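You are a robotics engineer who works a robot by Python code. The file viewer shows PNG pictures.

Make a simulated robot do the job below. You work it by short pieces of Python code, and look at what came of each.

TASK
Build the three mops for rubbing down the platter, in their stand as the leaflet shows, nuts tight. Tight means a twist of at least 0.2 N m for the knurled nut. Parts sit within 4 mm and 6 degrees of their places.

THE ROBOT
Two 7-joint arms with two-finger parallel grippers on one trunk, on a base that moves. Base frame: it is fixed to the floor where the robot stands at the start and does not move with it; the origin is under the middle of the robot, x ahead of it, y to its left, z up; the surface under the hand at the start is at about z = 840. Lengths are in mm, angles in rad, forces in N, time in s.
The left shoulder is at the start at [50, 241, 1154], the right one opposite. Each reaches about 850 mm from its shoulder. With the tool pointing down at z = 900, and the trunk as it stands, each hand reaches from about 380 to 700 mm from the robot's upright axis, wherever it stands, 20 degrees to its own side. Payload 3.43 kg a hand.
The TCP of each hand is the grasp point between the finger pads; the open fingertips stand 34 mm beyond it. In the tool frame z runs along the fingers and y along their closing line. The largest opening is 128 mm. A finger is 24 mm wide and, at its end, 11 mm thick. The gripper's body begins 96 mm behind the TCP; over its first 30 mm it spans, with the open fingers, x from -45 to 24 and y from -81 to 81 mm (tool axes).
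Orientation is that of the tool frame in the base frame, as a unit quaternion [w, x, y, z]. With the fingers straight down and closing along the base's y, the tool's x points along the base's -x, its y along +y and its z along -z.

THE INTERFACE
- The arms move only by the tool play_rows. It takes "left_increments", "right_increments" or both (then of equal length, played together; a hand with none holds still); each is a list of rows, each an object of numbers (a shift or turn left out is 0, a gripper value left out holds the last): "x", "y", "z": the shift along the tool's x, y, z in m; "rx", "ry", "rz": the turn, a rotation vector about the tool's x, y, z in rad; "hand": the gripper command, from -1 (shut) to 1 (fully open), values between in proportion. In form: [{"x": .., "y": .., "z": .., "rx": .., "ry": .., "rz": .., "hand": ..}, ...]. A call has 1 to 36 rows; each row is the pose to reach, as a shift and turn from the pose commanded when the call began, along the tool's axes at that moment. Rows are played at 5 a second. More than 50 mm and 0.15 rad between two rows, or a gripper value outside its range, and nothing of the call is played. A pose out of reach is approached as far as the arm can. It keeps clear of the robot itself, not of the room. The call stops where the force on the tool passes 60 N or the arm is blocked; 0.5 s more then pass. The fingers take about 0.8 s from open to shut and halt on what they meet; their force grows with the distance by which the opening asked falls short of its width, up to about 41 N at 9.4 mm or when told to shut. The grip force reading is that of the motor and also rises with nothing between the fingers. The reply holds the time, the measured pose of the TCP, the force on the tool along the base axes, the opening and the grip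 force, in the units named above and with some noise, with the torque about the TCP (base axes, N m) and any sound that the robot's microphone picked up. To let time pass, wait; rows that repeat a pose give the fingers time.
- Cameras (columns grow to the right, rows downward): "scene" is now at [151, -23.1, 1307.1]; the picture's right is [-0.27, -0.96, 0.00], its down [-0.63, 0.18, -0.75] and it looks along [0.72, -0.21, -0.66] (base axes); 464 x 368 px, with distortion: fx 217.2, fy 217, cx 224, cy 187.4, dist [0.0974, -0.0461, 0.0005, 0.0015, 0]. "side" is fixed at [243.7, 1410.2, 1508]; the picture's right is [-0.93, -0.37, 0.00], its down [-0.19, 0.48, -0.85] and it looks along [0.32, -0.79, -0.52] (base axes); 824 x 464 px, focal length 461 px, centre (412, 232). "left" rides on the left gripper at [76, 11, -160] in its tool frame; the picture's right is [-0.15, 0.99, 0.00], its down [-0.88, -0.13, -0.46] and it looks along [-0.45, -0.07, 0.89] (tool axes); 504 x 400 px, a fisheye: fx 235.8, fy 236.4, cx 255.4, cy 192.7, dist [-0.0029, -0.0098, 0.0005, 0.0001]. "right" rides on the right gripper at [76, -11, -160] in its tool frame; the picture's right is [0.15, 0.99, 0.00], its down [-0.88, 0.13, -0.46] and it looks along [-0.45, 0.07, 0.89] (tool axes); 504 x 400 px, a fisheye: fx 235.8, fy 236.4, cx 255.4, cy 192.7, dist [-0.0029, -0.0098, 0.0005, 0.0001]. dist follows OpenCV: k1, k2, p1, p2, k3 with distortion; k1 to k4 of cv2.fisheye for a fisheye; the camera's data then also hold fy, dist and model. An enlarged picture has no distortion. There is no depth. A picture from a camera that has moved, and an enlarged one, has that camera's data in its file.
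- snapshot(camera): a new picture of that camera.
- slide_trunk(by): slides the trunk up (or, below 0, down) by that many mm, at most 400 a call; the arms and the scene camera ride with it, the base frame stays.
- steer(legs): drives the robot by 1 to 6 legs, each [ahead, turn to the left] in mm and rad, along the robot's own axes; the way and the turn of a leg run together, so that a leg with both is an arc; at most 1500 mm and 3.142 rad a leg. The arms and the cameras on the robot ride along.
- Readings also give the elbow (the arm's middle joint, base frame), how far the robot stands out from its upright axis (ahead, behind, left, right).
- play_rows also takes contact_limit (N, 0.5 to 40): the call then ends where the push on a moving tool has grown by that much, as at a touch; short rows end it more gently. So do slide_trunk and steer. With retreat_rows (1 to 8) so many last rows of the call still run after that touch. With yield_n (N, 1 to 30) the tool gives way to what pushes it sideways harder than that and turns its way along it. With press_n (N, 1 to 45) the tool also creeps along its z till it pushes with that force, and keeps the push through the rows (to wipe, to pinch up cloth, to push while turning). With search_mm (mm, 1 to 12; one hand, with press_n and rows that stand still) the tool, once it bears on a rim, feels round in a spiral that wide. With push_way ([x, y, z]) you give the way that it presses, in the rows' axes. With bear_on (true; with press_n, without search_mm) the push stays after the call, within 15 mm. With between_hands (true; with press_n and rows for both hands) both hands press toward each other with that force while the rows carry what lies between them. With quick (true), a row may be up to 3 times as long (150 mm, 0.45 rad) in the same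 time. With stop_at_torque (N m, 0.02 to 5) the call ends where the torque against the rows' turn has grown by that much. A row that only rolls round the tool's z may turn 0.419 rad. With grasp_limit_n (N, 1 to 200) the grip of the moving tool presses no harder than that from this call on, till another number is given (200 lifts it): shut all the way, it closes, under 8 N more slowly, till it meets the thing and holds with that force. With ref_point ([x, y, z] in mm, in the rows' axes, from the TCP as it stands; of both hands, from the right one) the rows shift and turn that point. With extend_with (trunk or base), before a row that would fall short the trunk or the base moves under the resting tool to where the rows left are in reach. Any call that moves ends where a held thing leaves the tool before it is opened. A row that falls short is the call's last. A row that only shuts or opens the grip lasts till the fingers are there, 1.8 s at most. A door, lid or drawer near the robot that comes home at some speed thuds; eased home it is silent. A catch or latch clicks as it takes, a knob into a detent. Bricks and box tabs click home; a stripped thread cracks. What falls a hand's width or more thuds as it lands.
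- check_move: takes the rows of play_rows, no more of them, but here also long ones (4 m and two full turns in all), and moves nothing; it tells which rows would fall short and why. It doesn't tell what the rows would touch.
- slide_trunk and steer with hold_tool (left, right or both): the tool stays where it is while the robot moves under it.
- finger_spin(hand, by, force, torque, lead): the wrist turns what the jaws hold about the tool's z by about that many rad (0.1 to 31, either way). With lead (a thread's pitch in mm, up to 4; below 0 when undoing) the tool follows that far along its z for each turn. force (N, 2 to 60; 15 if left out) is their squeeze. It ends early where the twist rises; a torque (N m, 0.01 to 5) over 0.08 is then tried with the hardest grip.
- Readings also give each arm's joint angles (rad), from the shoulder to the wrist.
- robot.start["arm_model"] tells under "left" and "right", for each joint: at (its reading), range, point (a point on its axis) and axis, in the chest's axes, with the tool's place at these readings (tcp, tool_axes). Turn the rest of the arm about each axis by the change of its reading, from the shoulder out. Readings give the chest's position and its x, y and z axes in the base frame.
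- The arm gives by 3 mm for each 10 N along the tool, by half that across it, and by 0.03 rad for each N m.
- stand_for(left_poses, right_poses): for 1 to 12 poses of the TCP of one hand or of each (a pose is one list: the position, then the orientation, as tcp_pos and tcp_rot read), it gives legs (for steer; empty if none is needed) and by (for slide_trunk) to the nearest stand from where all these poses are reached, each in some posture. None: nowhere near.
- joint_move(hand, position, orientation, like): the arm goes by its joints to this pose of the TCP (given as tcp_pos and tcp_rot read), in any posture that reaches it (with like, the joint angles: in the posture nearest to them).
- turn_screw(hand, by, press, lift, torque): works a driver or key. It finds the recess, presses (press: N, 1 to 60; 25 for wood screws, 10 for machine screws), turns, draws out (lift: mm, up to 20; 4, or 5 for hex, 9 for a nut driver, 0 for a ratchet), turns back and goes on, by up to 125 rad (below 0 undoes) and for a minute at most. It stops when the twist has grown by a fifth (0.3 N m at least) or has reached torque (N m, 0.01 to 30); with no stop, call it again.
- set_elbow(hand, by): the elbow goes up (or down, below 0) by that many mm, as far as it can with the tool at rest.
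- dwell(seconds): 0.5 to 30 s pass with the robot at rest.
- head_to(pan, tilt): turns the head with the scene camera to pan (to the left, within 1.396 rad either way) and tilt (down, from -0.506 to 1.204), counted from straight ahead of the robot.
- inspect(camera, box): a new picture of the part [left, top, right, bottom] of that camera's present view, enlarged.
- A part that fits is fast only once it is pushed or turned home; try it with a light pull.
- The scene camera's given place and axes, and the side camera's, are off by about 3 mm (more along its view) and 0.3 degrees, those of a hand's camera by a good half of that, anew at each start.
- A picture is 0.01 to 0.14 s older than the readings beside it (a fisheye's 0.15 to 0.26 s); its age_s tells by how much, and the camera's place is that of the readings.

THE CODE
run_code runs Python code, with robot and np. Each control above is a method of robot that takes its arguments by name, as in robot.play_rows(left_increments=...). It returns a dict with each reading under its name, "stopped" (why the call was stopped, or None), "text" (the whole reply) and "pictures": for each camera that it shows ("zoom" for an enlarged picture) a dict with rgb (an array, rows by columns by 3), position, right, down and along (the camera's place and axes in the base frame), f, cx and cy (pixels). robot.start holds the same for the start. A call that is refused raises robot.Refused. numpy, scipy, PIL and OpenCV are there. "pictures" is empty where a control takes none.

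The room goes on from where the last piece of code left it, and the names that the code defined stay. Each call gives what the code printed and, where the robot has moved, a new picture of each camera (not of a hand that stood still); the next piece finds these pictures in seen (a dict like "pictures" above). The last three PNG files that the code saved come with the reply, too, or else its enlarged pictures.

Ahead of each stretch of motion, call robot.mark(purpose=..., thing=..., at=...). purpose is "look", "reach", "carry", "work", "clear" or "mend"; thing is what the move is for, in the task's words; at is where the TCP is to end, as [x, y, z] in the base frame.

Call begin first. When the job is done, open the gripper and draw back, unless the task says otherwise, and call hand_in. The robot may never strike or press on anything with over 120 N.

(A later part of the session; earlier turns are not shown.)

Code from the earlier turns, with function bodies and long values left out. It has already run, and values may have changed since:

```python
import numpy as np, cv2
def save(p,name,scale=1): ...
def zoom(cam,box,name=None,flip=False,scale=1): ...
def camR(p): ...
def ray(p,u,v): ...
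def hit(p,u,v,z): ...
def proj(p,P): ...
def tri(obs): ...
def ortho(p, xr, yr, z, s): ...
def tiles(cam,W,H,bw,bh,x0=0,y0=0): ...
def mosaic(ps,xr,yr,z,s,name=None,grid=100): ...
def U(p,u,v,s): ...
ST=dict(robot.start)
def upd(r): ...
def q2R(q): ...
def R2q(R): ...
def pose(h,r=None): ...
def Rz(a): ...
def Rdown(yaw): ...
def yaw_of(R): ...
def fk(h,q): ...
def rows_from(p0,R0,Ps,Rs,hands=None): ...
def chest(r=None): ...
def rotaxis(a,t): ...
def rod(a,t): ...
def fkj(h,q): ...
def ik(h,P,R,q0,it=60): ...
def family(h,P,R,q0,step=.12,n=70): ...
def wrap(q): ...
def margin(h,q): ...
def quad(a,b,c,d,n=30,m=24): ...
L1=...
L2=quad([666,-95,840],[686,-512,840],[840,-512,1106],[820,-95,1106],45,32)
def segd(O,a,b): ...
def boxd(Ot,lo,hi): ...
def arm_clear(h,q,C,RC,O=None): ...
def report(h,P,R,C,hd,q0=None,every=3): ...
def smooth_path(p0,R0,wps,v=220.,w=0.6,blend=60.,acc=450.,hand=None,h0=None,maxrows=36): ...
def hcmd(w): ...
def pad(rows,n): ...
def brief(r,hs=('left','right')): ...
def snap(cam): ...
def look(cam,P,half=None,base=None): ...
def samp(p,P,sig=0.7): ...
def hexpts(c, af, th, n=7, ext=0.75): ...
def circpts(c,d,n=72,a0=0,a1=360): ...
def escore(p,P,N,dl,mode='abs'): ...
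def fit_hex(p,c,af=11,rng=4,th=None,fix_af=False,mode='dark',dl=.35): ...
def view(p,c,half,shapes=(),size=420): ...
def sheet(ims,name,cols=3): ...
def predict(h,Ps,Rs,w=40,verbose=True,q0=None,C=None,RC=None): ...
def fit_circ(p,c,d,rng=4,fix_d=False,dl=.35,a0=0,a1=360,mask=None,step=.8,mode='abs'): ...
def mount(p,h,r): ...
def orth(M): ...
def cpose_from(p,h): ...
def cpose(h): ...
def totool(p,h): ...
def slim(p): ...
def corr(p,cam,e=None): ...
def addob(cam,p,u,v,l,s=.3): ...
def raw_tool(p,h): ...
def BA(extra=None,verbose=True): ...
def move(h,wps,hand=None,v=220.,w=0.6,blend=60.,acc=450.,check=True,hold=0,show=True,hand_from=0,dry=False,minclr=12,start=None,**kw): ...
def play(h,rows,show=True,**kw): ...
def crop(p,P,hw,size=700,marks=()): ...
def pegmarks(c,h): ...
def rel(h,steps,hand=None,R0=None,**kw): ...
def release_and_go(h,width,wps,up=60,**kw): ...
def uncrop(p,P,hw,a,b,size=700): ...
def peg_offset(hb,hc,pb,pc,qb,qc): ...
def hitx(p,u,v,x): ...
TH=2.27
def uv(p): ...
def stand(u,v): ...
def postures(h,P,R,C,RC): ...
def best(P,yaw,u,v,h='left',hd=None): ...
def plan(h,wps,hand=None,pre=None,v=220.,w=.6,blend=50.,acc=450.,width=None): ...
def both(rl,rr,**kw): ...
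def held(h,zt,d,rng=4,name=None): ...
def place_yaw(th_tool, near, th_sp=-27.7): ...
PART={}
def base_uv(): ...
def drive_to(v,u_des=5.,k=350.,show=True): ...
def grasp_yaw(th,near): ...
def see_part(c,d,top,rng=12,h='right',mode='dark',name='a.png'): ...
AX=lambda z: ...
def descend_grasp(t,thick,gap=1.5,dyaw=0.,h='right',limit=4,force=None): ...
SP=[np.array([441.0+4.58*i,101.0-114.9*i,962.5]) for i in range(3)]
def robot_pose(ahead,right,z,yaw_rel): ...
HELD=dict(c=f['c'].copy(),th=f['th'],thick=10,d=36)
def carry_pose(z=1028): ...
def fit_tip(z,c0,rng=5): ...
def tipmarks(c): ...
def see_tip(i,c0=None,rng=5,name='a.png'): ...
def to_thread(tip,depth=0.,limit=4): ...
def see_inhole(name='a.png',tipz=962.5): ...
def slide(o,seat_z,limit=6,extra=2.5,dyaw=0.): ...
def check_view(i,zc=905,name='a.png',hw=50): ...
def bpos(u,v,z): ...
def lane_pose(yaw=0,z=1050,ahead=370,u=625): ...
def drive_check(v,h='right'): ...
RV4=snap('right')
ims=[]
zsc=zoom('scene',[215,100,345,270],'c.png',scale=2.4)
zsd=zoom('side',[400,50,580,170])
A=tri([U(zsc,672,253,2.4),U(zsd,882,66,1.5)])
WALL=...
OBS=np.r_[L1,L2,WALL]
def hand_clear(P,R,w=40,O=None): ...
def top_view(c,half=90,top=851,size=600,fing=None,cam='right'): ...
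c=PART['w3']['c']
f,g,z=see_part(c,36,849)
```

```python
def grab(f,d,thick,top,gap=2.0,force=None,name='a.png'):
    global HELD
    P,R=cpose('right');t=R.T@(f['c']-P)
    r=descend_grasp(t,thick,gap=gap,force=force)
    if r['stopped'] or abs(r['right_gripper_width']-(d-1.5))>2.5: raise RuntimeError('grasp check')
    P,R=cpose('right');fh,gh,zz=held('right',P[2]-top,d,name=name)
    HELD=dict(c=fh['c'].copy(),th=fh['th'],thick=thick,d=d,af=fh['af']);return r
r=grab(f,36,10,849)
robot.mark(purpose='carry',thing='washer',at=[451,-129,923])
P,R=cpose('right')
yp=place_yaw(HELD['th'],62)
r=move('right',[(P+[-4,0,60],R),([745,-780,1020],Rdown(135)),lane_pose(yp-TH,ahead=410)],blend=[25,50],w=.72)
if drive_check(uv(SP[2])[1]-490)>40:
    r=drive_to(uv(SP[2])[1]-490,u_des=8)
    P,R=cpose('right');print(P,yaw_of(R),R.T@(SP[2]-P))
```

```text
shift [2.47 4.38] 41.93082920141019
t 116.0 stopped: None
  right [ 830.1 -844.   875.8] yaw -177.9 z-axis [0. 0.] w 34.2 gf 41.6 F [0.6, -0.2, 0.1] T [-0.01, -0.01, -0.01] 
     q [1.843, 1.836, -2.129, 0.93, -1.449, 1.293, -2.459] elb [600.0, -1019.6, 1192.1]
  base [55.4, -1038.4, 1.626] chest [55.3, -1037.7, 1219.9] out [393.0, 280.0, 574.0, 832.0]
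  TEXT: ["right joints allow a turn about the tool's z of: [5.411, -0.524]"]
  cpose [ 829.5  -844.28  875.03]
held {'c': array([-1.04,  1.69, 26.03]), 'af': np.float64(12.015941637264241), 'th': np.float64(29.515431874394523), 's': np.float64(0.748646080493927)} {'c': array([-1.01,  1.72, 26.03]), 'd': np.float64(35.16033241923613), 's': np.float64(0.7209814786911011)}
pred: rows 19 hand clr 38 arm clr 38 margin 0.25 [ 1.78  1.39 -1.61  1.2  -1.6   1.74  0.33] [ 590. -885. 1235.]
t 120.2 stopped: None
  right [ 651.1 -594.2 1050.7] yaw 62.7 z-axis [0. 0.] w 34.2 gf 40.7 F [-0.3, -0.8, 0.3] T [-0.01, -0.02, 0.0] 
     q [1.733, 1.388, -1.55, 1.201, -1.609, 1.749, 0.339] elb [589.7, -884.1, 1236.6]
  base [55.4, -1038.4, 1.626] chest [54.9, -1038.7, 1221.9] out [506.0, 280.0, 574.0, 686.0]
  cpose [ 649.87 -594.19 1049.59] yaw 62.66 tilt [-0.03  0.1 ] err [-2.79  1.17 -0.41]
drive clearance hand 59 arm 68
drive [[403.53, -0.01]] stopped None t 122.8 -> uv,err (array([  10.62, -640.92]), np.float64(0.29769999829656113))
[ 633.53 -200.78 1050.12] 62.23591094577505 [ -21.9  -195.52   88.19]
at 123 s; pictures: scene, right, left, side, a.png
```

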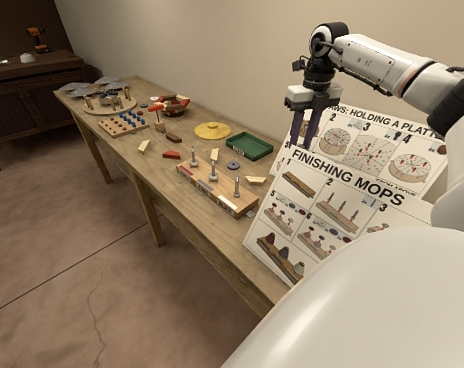

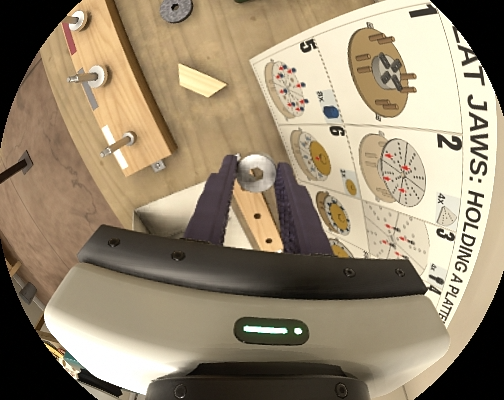

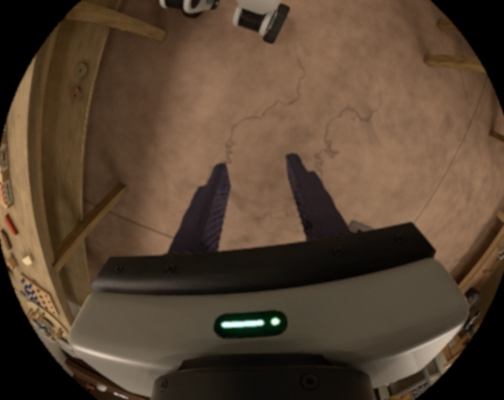

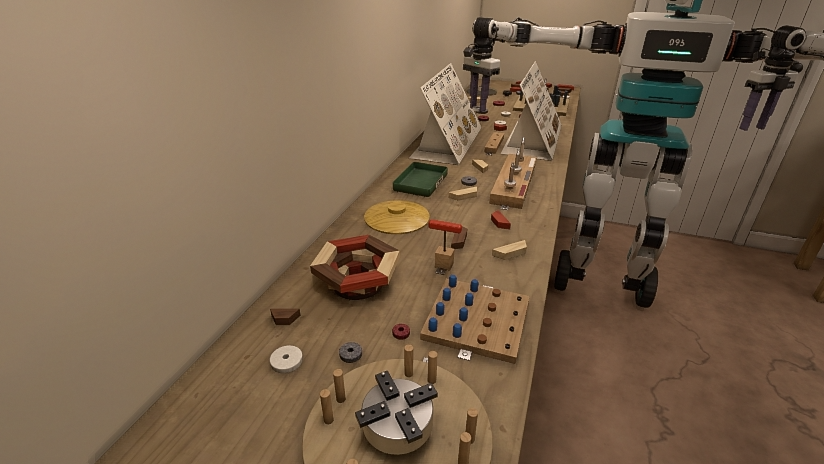

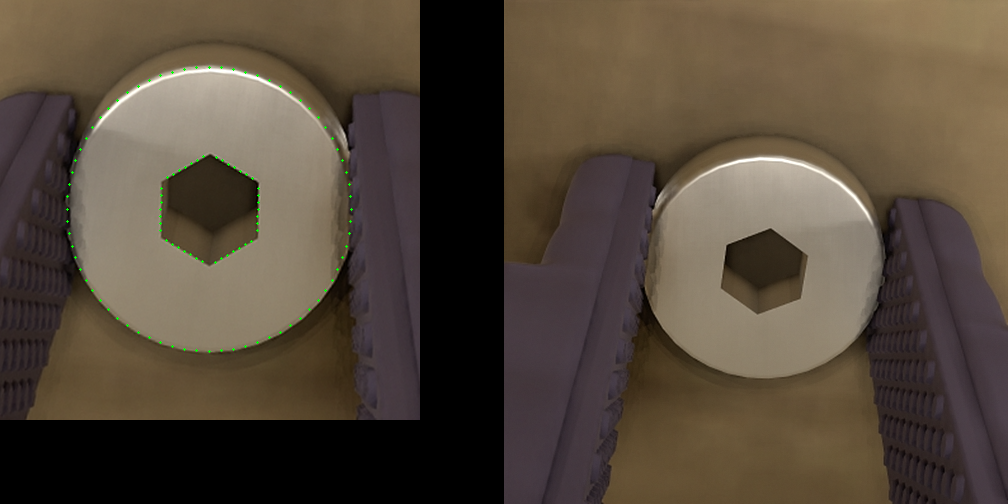

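```python
SP=[np.array([447.0+4.58*(i-1),-18.5-114.9*(i-1),962.5]) for i in range(3)]
def hover(i,gap=6.5,via=None,**kw):
    P,R=cpose('right');yw=place_yaw(HELD['th'],62);Rn=Rdown(yw)
    G=SP[i]-Rn@HELD['c']+[0,0,HELD['thick']+gap]
    wps=(via or [])+[(G+[0,0,22],Rn),(G,Rn)]
    return move('right',wps,blend=[50]*len(via or [])+[18],v=kw.pop('v',180),acc=350,**kw)
def see_hover(i,stack_z,stack_d,name='a.png'):
    """offset of spindle i from the held hole (base axes), by the stack's front rim, the neighbours' tips and the tip seen through the hole"""
    b=snap('right');P,R=cpose_from(b,'right');hole=P+R@HELD['c'];out={};ims=[]
    z=zoom('right',[213,108,297,192]);xd=R[:,0]
    k=fit_circ(z,[hole[0],hole[1],stack_z],stack_d,5,fix_d=True,mask=lambda N:N@xd>(.0 if stack_d<30 else .35))
    out['rim']=k['c']-hole;ims.append(crop(z,k['c'],stack_d/2+8,400,[circpts(k['c'],stack_d)[0]]))
    nb={}
    for j in range(3):
        if j==i: continue
        c0=SP[j]+np.r_[(k['c']-SP[i])[:2],0];u,v=proj(b,c0)[0]
        if not(15<u<490 and 8<v<232): continue
        zj=look('right',c0,base=b);c,s=fit_tip(zj,c0,3.2)
        if s>.45: nb[j]=c-(SP[j]-SP[i])-hole;out['nb%d'%j]=nb[j];ims.append(crop(zj,c,10,400,tipmarks(c)[:2]))
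    zh=zoom('right',[213,130,297,214]);cam=np.array(zh['position'])
    def vis(Q):
        ok=np.ones(len(Q),bool)
        for dz in(0,HELD['thick']):
            X=cam+(Q-cam)*((hole[2]-dz-cam[2])/(Q[:,2]-cam[2]))[:,None];X=(X-hole)@R
            a=np.radians(HELD['th']+60*np.arange(6));ok&=(X[:,:2]@np.array([np.cos(a),np.sin(a)])).max(1)<5.45
        return ok
    c0=np.r_[k['c'][:2],SP[i][2]];best=[]
    for dx in np.arange(-2.4,2.5,.15):
        for dy in np.arange(-2.4,2.5,.15):
            c=c0+[dx,dy,0];P1,N1=circpts(c,5.8,48);P2,N2=circpts(c+[0,0,-1.2],7.85,48);m1=vis(P1);m2=vis(P2)&(N2@xd<0)
            Q=np.r_[P1[m1],P2[m2]];N=np.r_[N1[m1],N2[m2]]
            if len(Q)>8: best.append((escore(zh,Q,N,.25)*len(Q)/(len(Q)+8),dx,dy,len(Q)))
    if best:
        s,dx,dy,n=max(best);c=c0+[dx,dy,0];out['tip']=c-hole;print('tip score %.2f n %d'%(s,n))
    else: c=c0
    ims.append(crop(zh,hole,12,400,[circpts(c,5.8,24)[0],circpts(c+[0,0,-1.2],7.85,24)[0],np.array([P+R@p for p in hexpts(HELD['c'],12,HELD['th'],2,1)[0]])]))
    sheet(ims,name,4);print('gap %.1f'%(hole[2]-HELD['thick']-SP[i][2]),{a:v[:2] for a,v in out.items()});return out
r=hover(2,via=[([540,-140,1040],Rdown(62))])
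out=see_hover(2,888,21.2)
```

```text
pred: rows 9 hand clr 73 arm clr 64 margin 0.26 [ 1.62  1.14 -1.58  1.46 -1.55  1.61  0.86] [ 540. -418. 1229.]
t 125.1 stopped: None
  right [ 452.9 -133.4 1005.2] yaw 61.8 z-axis [0.26 0.02] w 34.2 gf 41.0 F [-1.1, 0.3, 0.3] T [0.0, -0.04, 0.0] 
     q [1.669, 1.138, -1.627, 1.466, -1.538, 1.611, 0.864] elb [538.9, -418.6, 1230.4]
  base [34.5, -640.8, 1.616] chest [36.8, -638.8, 1215.9] out [582.0, 280.0, 574.0, 572.0]
  cpose [ 449.51 -132.66 1003.95] yaw 61.70 tilt [0.16 0.06] err [-1.07 -0.98 -1.08]
tip score 0.11 n 9
gap 5.4 {'rim': array([-0.56,  2.46]), 'nb1': array([0.07, 2.27]), 'tip': array([-0.11,  2.76])}
at 125 s; pictures: scene, right, side, a.png
```

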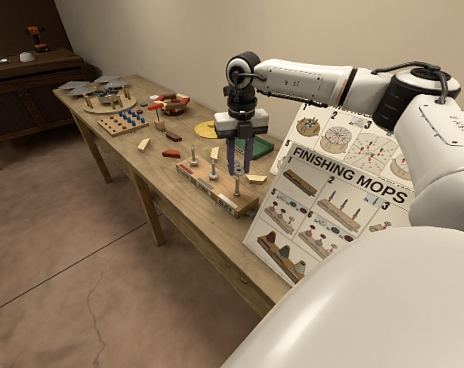

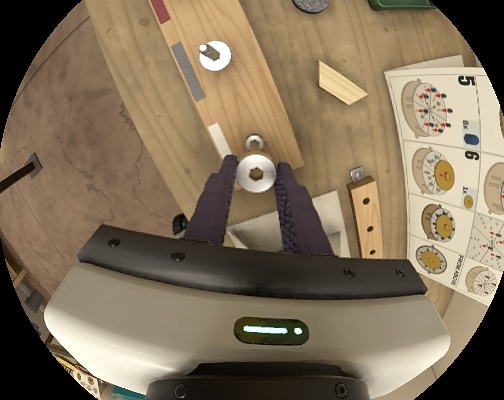

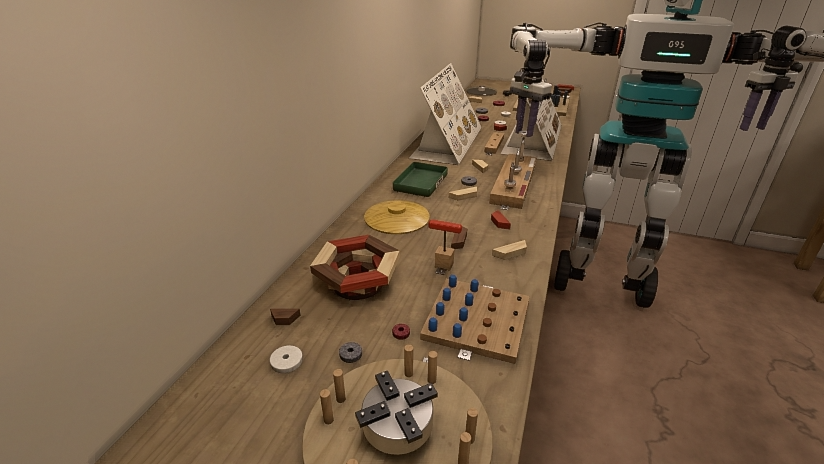

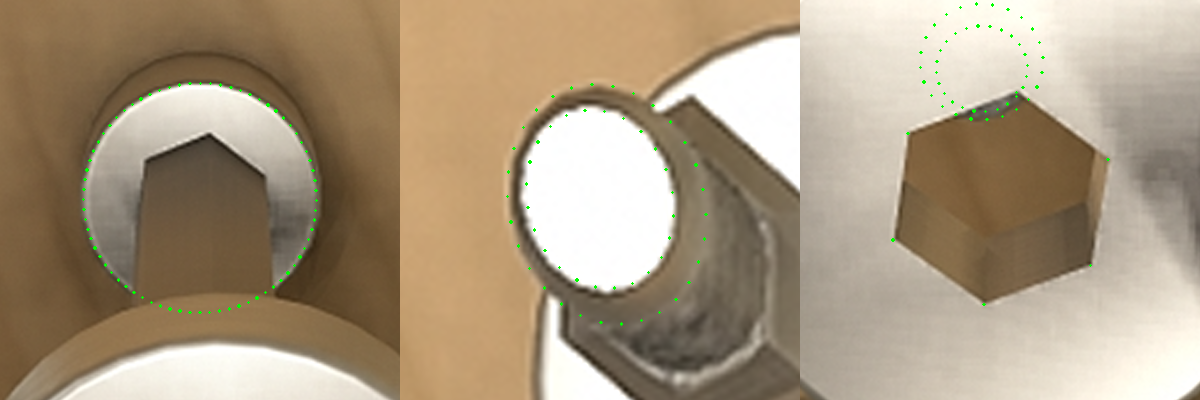

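```python
def slide(o,seat_z,limit=6,extra=2.5,dyaw=0.):
    P,R=cpose('right');D=P[2]-seat_z+extra
    hc,ac,mg,q=predict('right',[P-[0,0,k] for k in np.linspace(0,D,6)],[R]*6,HELD['d'])
    if min(hc,ac)<12: raise RuntimeError('clearance')
    ks=[1.5,4,8,13]+list(np.linspace(13,D,max(2,int(np.ceil((D-13)/9))+1))[1:]) if D>16 else list(np.linspace(0,D,5)[1:])
    r=rel('right',[(o[0],o[1],-k,dyaw) for k in ks],contact_limit=limit)
    r['above']=cpose('right')[0][2]-seat_z;print('above seat by %.1f'%r['above']);return r
r=slide([-.2,2.45],887.5+HELD['c'][2]+HELD['thick'])
check_view(2)
```

```text
pred: rows 6 hand clr 71 arm clr 23 margin 0.40 [ 1.52  1.13 -1.69  1.46 -1.58  1.41  0.87] [ 540. -415. 1206.]
t 129.1 stopped: None
  right [ 450.5 -129.9  925.5] yaw 61.8 z-axis [ 0.16 -0.04] w 34.2 gf 40.7 F [0.1, -0.7, 4.2] T [-0.05, 0.01, -0.02] 
     q [1.508, 1.119, -1.66, 1.435, -1.58, 1.428, 0.853] elb [538.4, -415.2, 1205.8]
  base [34.4, -640.8, 1.616] chest [36.3, -639.3, 1216.0] out [585.0, 280.0, 574.0, 569.0]
  TEXT: ["right joints allow a turn about the tool's z of: [2.094, -3.84]"]
  cpose [ 451.03 -129.09  924.  ] yaw 61.93 meanF None
above seat by 0.5
at 129 s; pictures: scene, right, side, a.png
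```

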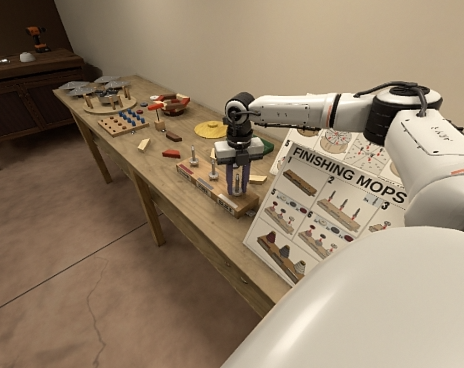

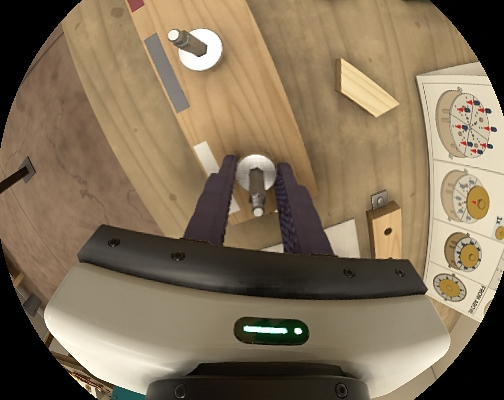

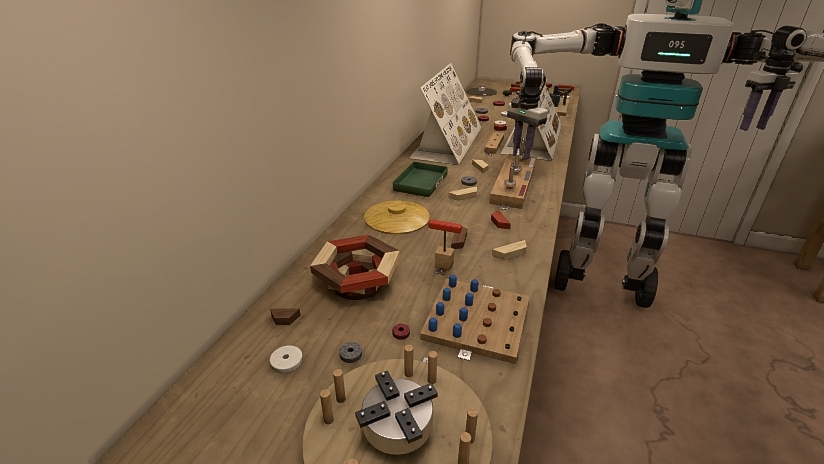

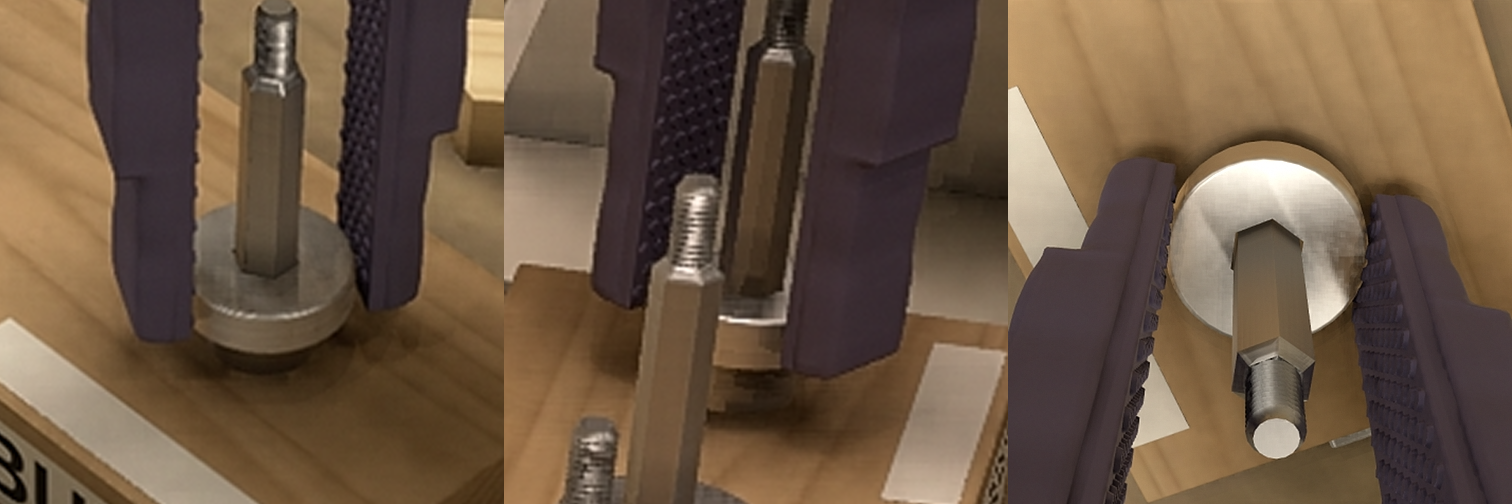

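```python
def leave_to_lane(width,yaw,open_to,ahead=370,z=1050):
    P,R=cpose('right');lp=lane_pose(yaw-TH,z=z,ahead=ahead)
    up=max(30,1018-P[2]);via=[]
    if uv(lp[0])[1]<-200 and uv(P)[1]<-100: via=[(bpos(570,-150,z-8),Rdown((yaw+62)/2))]
    return release_and_go('right',width,via+[lp],up=up,hand2=open_to,show=False)
def to_part(nm,yw,top,opening,via=None,mode='dark',hz=42):
    c=PART[nm]['c'];Rn=Rdown(yw);G=np.r_[c[:2],top+24+hz]-Rn@np.r_[AX(60),0]
    move('right',(via or [])+[(G+[0,0,62],Rn),(G,Rn)],hand=opening,blend=[50]*len(via or [])+[40],w=.72,show=False)
    print(cpose('right')[0],ST['right_joint angles'])
    return see_part(c,PART[nm]['d'],top,rng=8,mode=mode)
robot.mark(purpose='clear',thing='washer',at=[630,-250,1050])
yw=grasp_yaw(PART['G60']['th'],62)
r=leave_to_lane(52,yw,76)
if drive_check(-1000)>40:
    robot.mark(purpose='reach',thing='grey felt disc, largest',at=[745,-745,875])
    drive_to(-1000,u_des=10)
    f,g,z=to_part('G60',yw,851,76)
```

```text
pred: rows 11 hand clr 63 arm clr 29 margin 0.22 [ 1.78  1.52 -1.57  1.35 -1.61  1.78  0.14] [ 582. -530. 1224.]
  cpose [ 638.56 -241.8  1047.51] yaw 74.95 tilt [-0.33  0.34]
drive clearance hand 59 arm 57
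drive [[-360.248, -0.008]] stopped None t 135.4 -> uv,err (array([    9.94, -1004.08]), np.float64(-0.47060434303844945))
[ 744.59 -742.37  917.56] [1.515, 1.831, -1.723, 1.342, -1.515, 1.377, -0.195]
part {'c': array([ 747.08, -747.01,  851.  ]), 'af': np.float64(12.07643212933574), 'th': np.float64(-15.356265757949984), 's': np.float64(0.6616976857185364)} {'c': array([ 746.95, -746.37,  851.  ]), 'd': np.float64(59.36966774320962), 's': np.float64(0.28180548548698425)} 
 tool [-3.7   3.52 66.58]
at 137 s; pictures: scene, right, left, side, a.png
```

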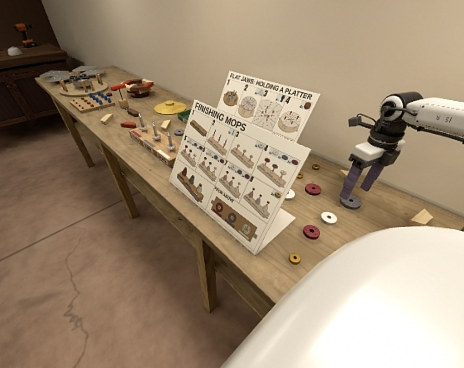

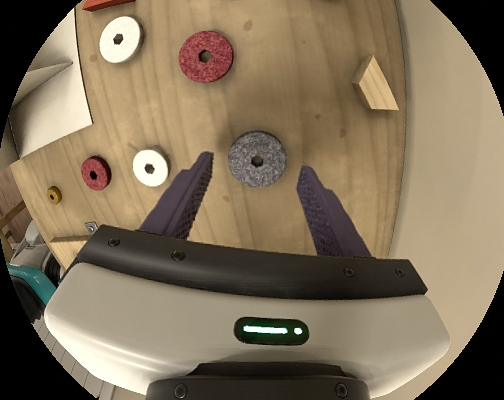

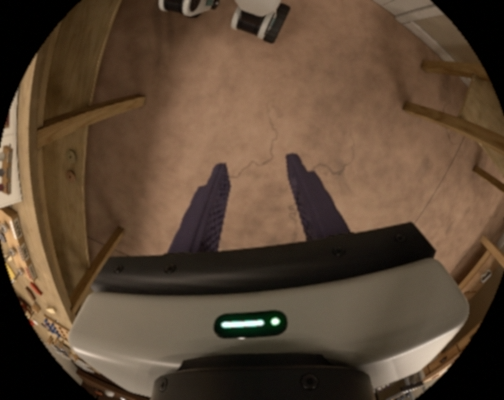

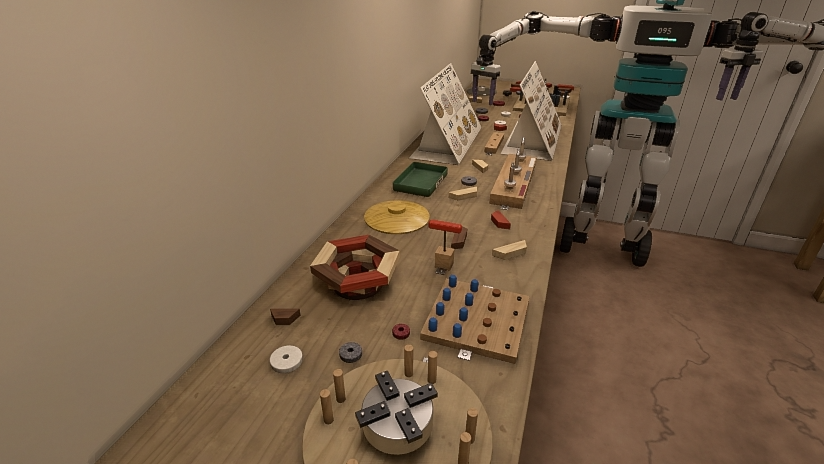

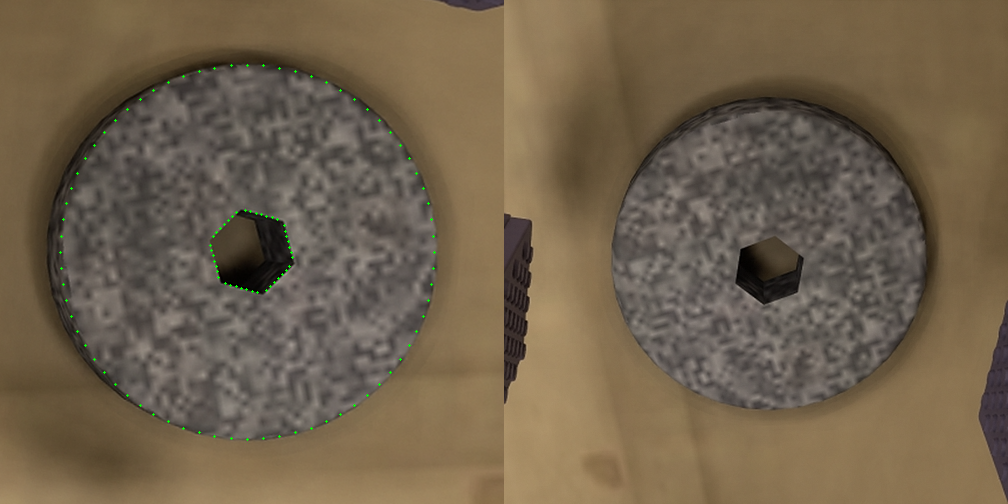

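```python
def bring(i,lift_via=None,up=60):
    P,R=cpose('right');yp=place_yaw(HELD['th'],62)
    move('right',[(P+[0,0,up],R)]+(lift_via or [])+[lane_pose(yp-TH,ahead=410)],blend=[25,50,50],w=.72,show=False)
    vs=uv(SP[i])[1]-490
    if drive_check(vs)<40: raise RuntimeError('drive clearance')
    drive_to(vs,u_des=8)
    hover(i,via=[(SP[i]+[90,-8,78],Rdown(yp))],show=False);print(cpose('right')[0],ST['right_joint angles'],ST['right_gripper_width'])
r=grab(f,60,12,851,force=28,name='b.png')
robot.mark(purpose='carry',thing='grey felt disc, largest',at=[447,-17,934])
bring(1)
out=see_hover(1,897.5,35)
```

```text
shift [-2.8   1.64] 43.07701643274358
t 140.8 stopped: None
  right [ 744.7 -747.5  875.6] yaw 74.6 z-axis [ 0.05 -0.25] w 58.5 gf 27.4 F [0.5, 0.1, 0.6] T [-0.03, 0.01, -0.04] 
     q [1.468, 1.801, -1.838, 1.312, -1.454, 1.225, -0.213] elb [595.2, -985.3, 1211.4]
  base [47.1, -1000.7, 1.601] chest [49.8, -1003.0, 1210.1] out [393.0, 280.0, 574.0, 773.0]
  TEXT: ["right joints allow a turn about the tool's z of: [3.142, -2.793]"]
  cpose [ 744.68 -747.21  874.13]
held {'c': array([ 0.38,  1.84, 23.13]), 'af': np.float64(12.044092123204894), 'th': np.float64(-29.8957052712016), 's': np.float64(0.5534359216690063)} {'c': array([ 0.98,  1.35, 23.13]), 'd': np.float64(59.12467142831292), 's': np.float64(0.24848400056362152)}
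drive clearance hand 64 arm 57
drive [[477.603, 0.014]] stopped None t 146.0 -> uv,err (array([   9.52, -522.19]), np.float64(0.6819588671382166))
[ 444.6   -18.42 1003.06] [1.442, 1.155, -1.319, 1.487, -1.634, 1.702, 0.855] 58.5
tip score 0.20 n 9
gap 5.4 {'rim': array([-0.46,  0.62]), 'nb0': array([0.41, 0.9 ]), 'tip': array([-0.01,  1.97])}
at 148 s; pictures: scene, right, left, side, b.png, a.png
```

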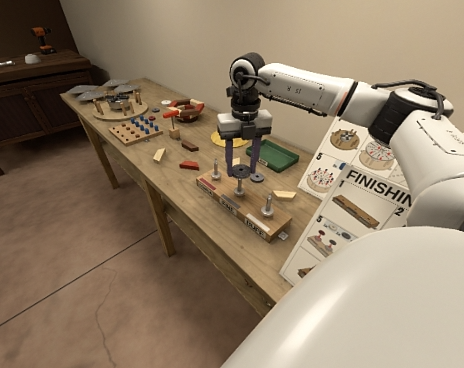

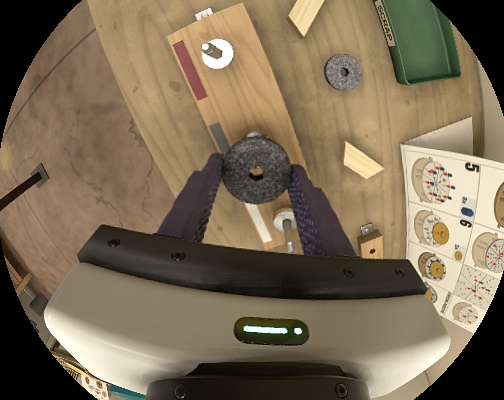

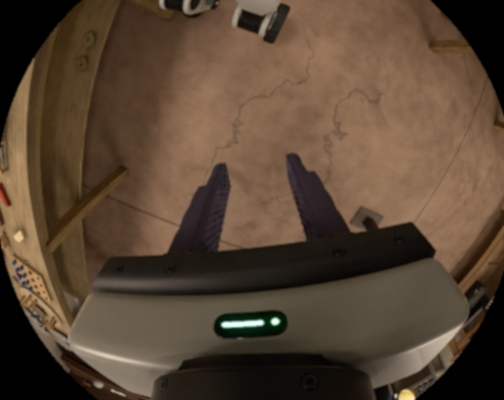

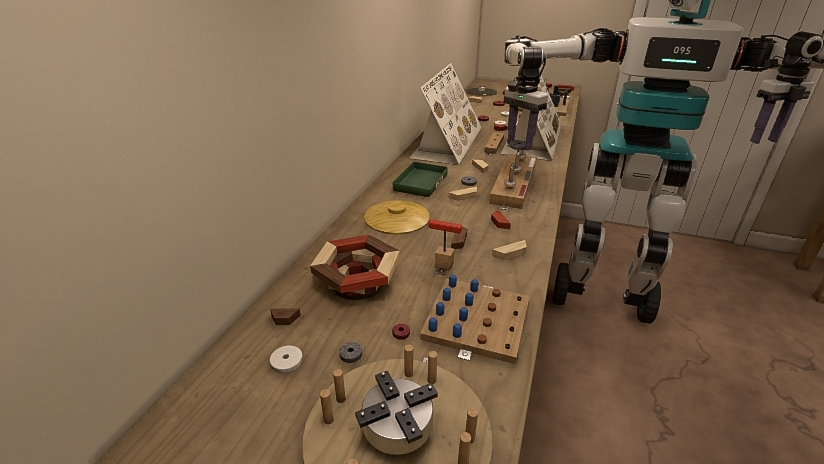

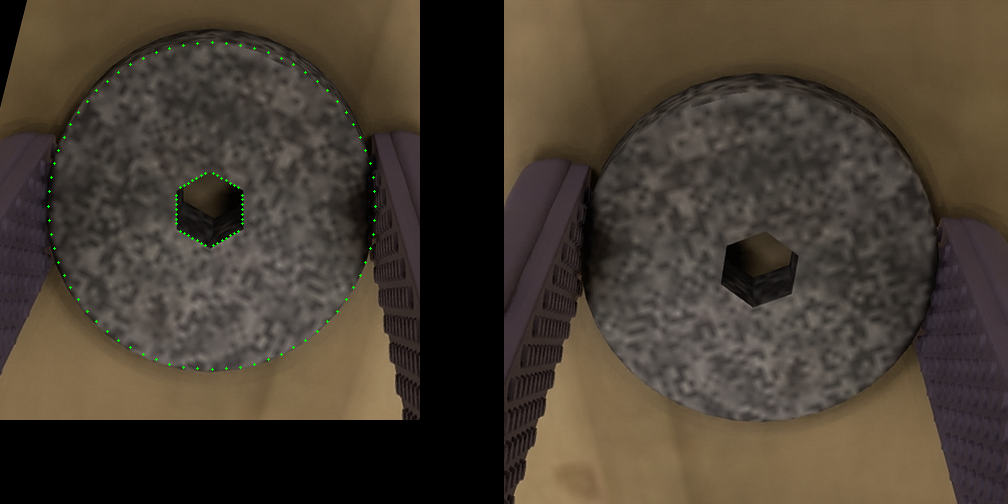

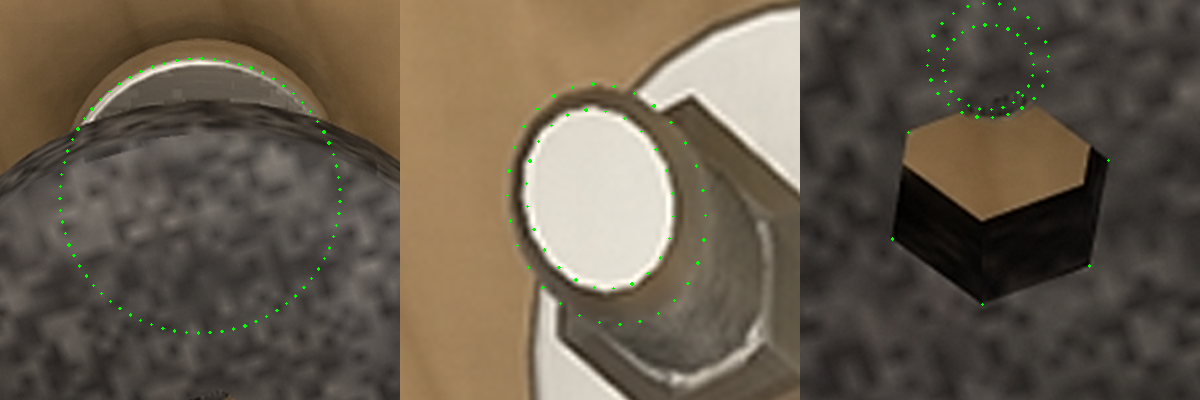

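```python
r=slide([0,1.1],897.5+HELD['c'][2]+HELD['thick'])
check_view(1)
```

```text
pred: rows 6 hand clr 186 arm clr 21 margin 0.31 [ 1.31  1.15 -1.37  1.48 -1.67  1.52  0.86] [ 536. -304. 1183.]
t 150.4 stopped: stopped in row 7 (right hand): the force on the tool changed by as much as was asked; the commanded pose now lies on the row's line, as far along as the tool got
  right [447.9 -17.4 980.3] yaw 62.4 z-axis [-0.04 -0.16] w 58.5 gf 26.9 F [0.4, 0.4, 1.5] T [0.0, 0.03, 0.04] 
     q [1.45, 1.162, -1.398, 1.484, -1.623, 1.63, 0.85] elb [538.4, -304.0, 1200.0]
  base [27.8, -525.7, 1.627] chest [27.9, -520.7, 1214.5] out [576.0, 280.0, 574.0, 576.0]
  TEXT: ["right joints allow a turn about the tool's z of: [2.094, -3.84]", "stopped in row 7 (right hand): the force on the tool changed by as much as was asked; the commanded pose now lies on the row's line, as far along as the tool got"]
  cpose [446.1  -17.72 978.9 ] yaw 62.30 meanF None
above seat by 46.3
at 150 s; pictures: scene, right, side, a.png
```

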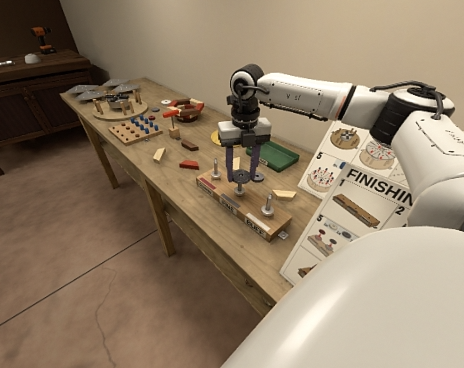

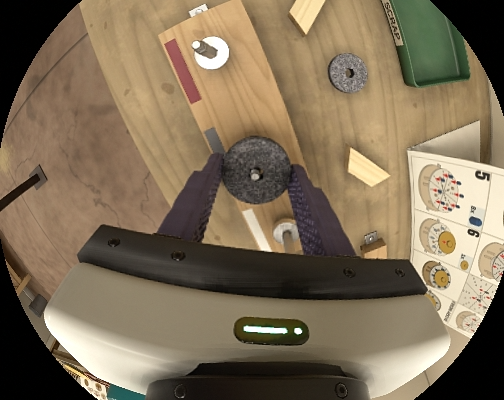

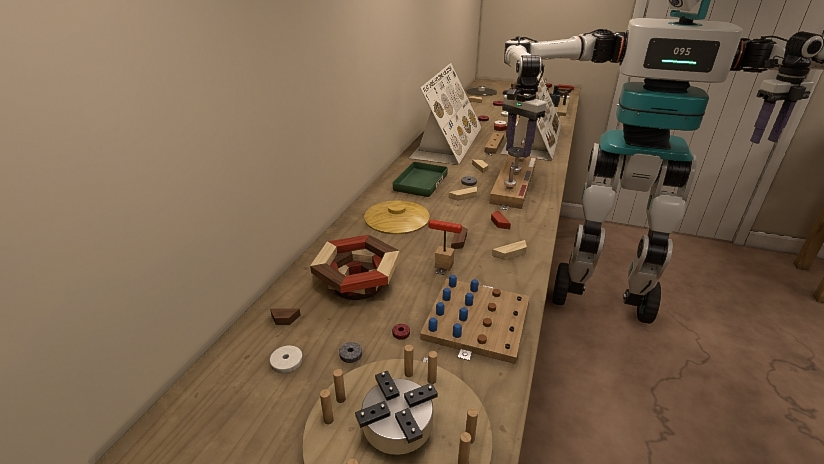

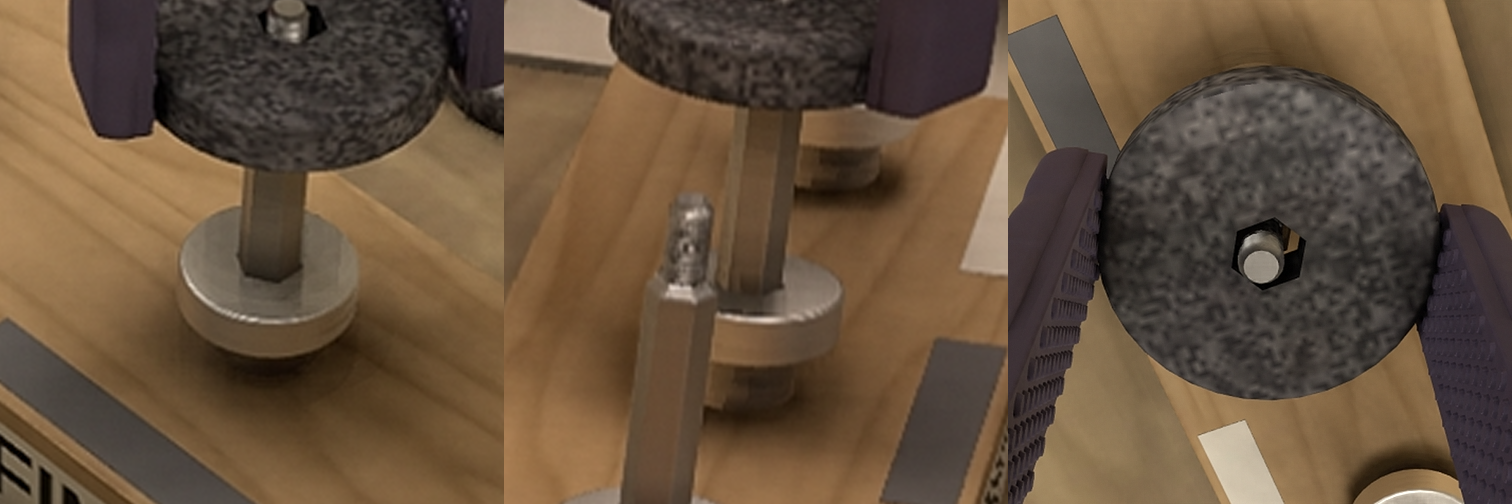

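```python
o=see_inhole();print(o)
```

```text
hole {'c': array([ 0.62,  1.86, 23.13]), 'af': np.float64(11.926385974898922), 'th': np.float64(-29.734940884874632), 's': np.float64(0.5601850152015686)} tip [ 0.85  0.41 16.4 ] s 0.99 offset [ 0.47 -1.43 -6.73]
[-1.05  1.08  0.  ]
at 150 s; pictures: a.png
```

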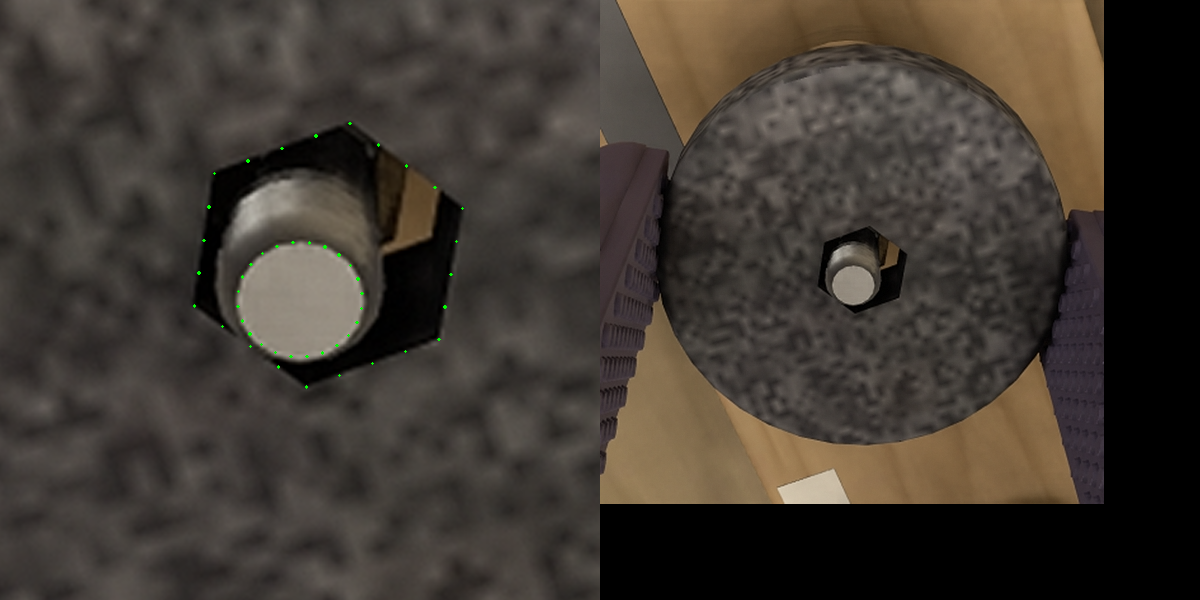

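```python
def slide2(o,seat_z,limit=9,extra=2.5):
    P,R=cpose('right');D=P[2]-seat_z+extra
    ks=[-.7,1.5,5]+list(np.linspace(5,D,max(2,int(np.ceil((D-5)/9))+1))[1:])
    r=rel('right',[(o[0],o[1],-k) for k in ks],contact_limit=limit,show=False)
    r['above']=cpose('right')[0][2]-seat_z;print('stopped',bool(r['stopped']),'F',r['right_ft_force'],'above seat by %.1f'%r['above'],'elbow',r['right_elbow']);return r
r=slide2(o,897.5+HELD['c'][2]+HELD['thick'])
check_view(1)
```

```text
stopped False F [0.6, 0.0, 4.4] above seat by 1.3 elbow [536.6, -303.1, 1186.0]
at 153 s; pictures: scene, right, side, a.png
```

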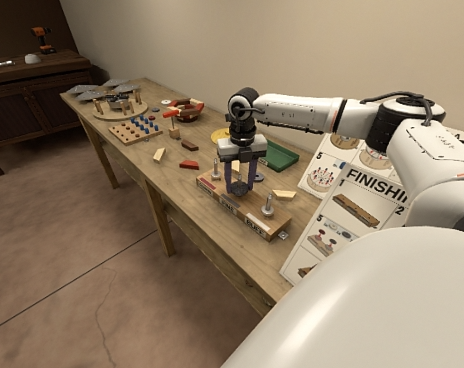

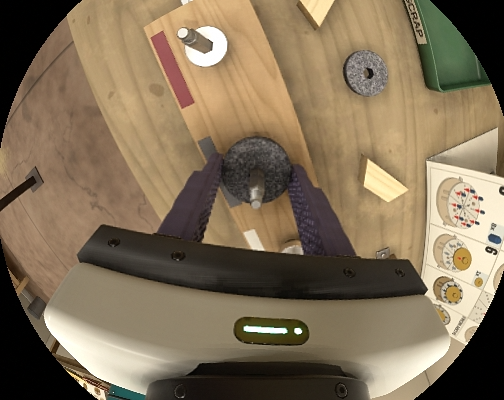

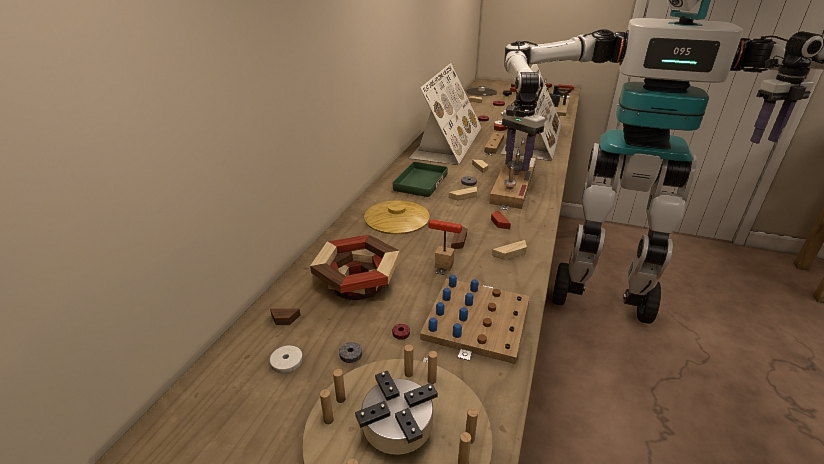

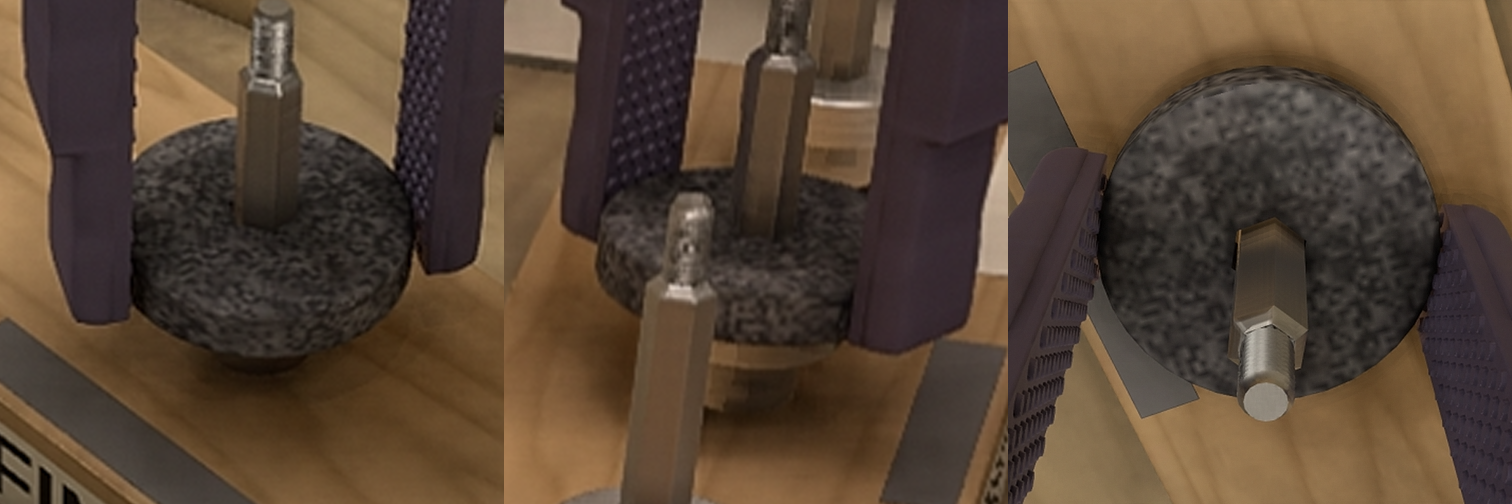

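```python
robot.mark(purpose='clear',thing='grey felt disc, largest',at=[630,-130,1050])
play('right',[dict(hand=hcmd(76))],show=False)
r=upd(robot.set_elbow(hand='right',by=65));brief(r,['right'])
def leave_to_lane(width,yaw,open_to,ahead=370,z=1050):
    P,R=cpose('right');lp=lane_pose(yaw-TH,z=z,ahead=ahead)
    up=max(30,1018-P[2]);via=[]
    if uv(lp[0])[1]<-200 and uv(P)[1]<-100: via=[(bpos(570,-150,z-8),Rdown((yaw+62)/2))]
    if width is None: return move('right',[(P+[0,0,up],R)]+via+[lp],blend=[18,50,50],hand=open_to,hand_from=4,show=False)
    return release_and_go('right',width,via+[lp],up=up,hand2=open_to,show=False)
yw=grasp_yaw(PART['R60']['th'],62)
r=leave_to_lane(None,yw,76);print(ST['right_joint angles'])
if drive_check(-1060)>40:
    robot.mark(purpose='reach',thing='red felt disc, largest',at=[696,-900,875])
    drive_to(-1060,u_des=5)
    f,g,z=to_part('R60',yw,851,76)
```

```text
t 155.7 stopped: None
  right [444.7 -15.4 933.5] yaw 62.4 z-axis [ 0.06 -0.1 ] w 75.4 gf 0.1 F [-0.5, 0.2, 0.2] T [-0.02, 0.0, -0.02] 
     q [1.848, 1.101, -2.122, 1.468, -1.408, 1.288, 0.843] elb [528.2, -293.2, 1250.7]
  base [27.8, -525.7, 1.627] chest [30.0, -521.2, 1217.6] out [578.0, 280.0, 574.0, 574.0]
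[2.128, 1.52, -1.939, 1.354, -1.588, 1.758, 0.459]
drive clearance hand 59 arm 63
drive [[-538.121, -0.022]] stopped None t 161.4 -> uv,err (array([   11.94, -1059.6 ]), np.float64(0.04534163687004478))
[ 694.59 -897.83  918.52] [1.833, 2.265, -1.833, 1.765, -1.745, 1.546, 0.157]
part {'c': array([ 698.94, -899.78,  851.  ]), 'af': np.float64(12.047970710809105), 'th': np.float64(25.403390873569258), 's': np.float64(0.4243609607219696)} {'c': array([ 699.11, -899.37,  851.  ]), 'd': np.float64(59.86787061969707), 's': np.float64(0.32241132855415344)} 
 tool [ 0.68  4.83 67.51]
at 164 s; pictures: scene, right, left, side, a.png
```

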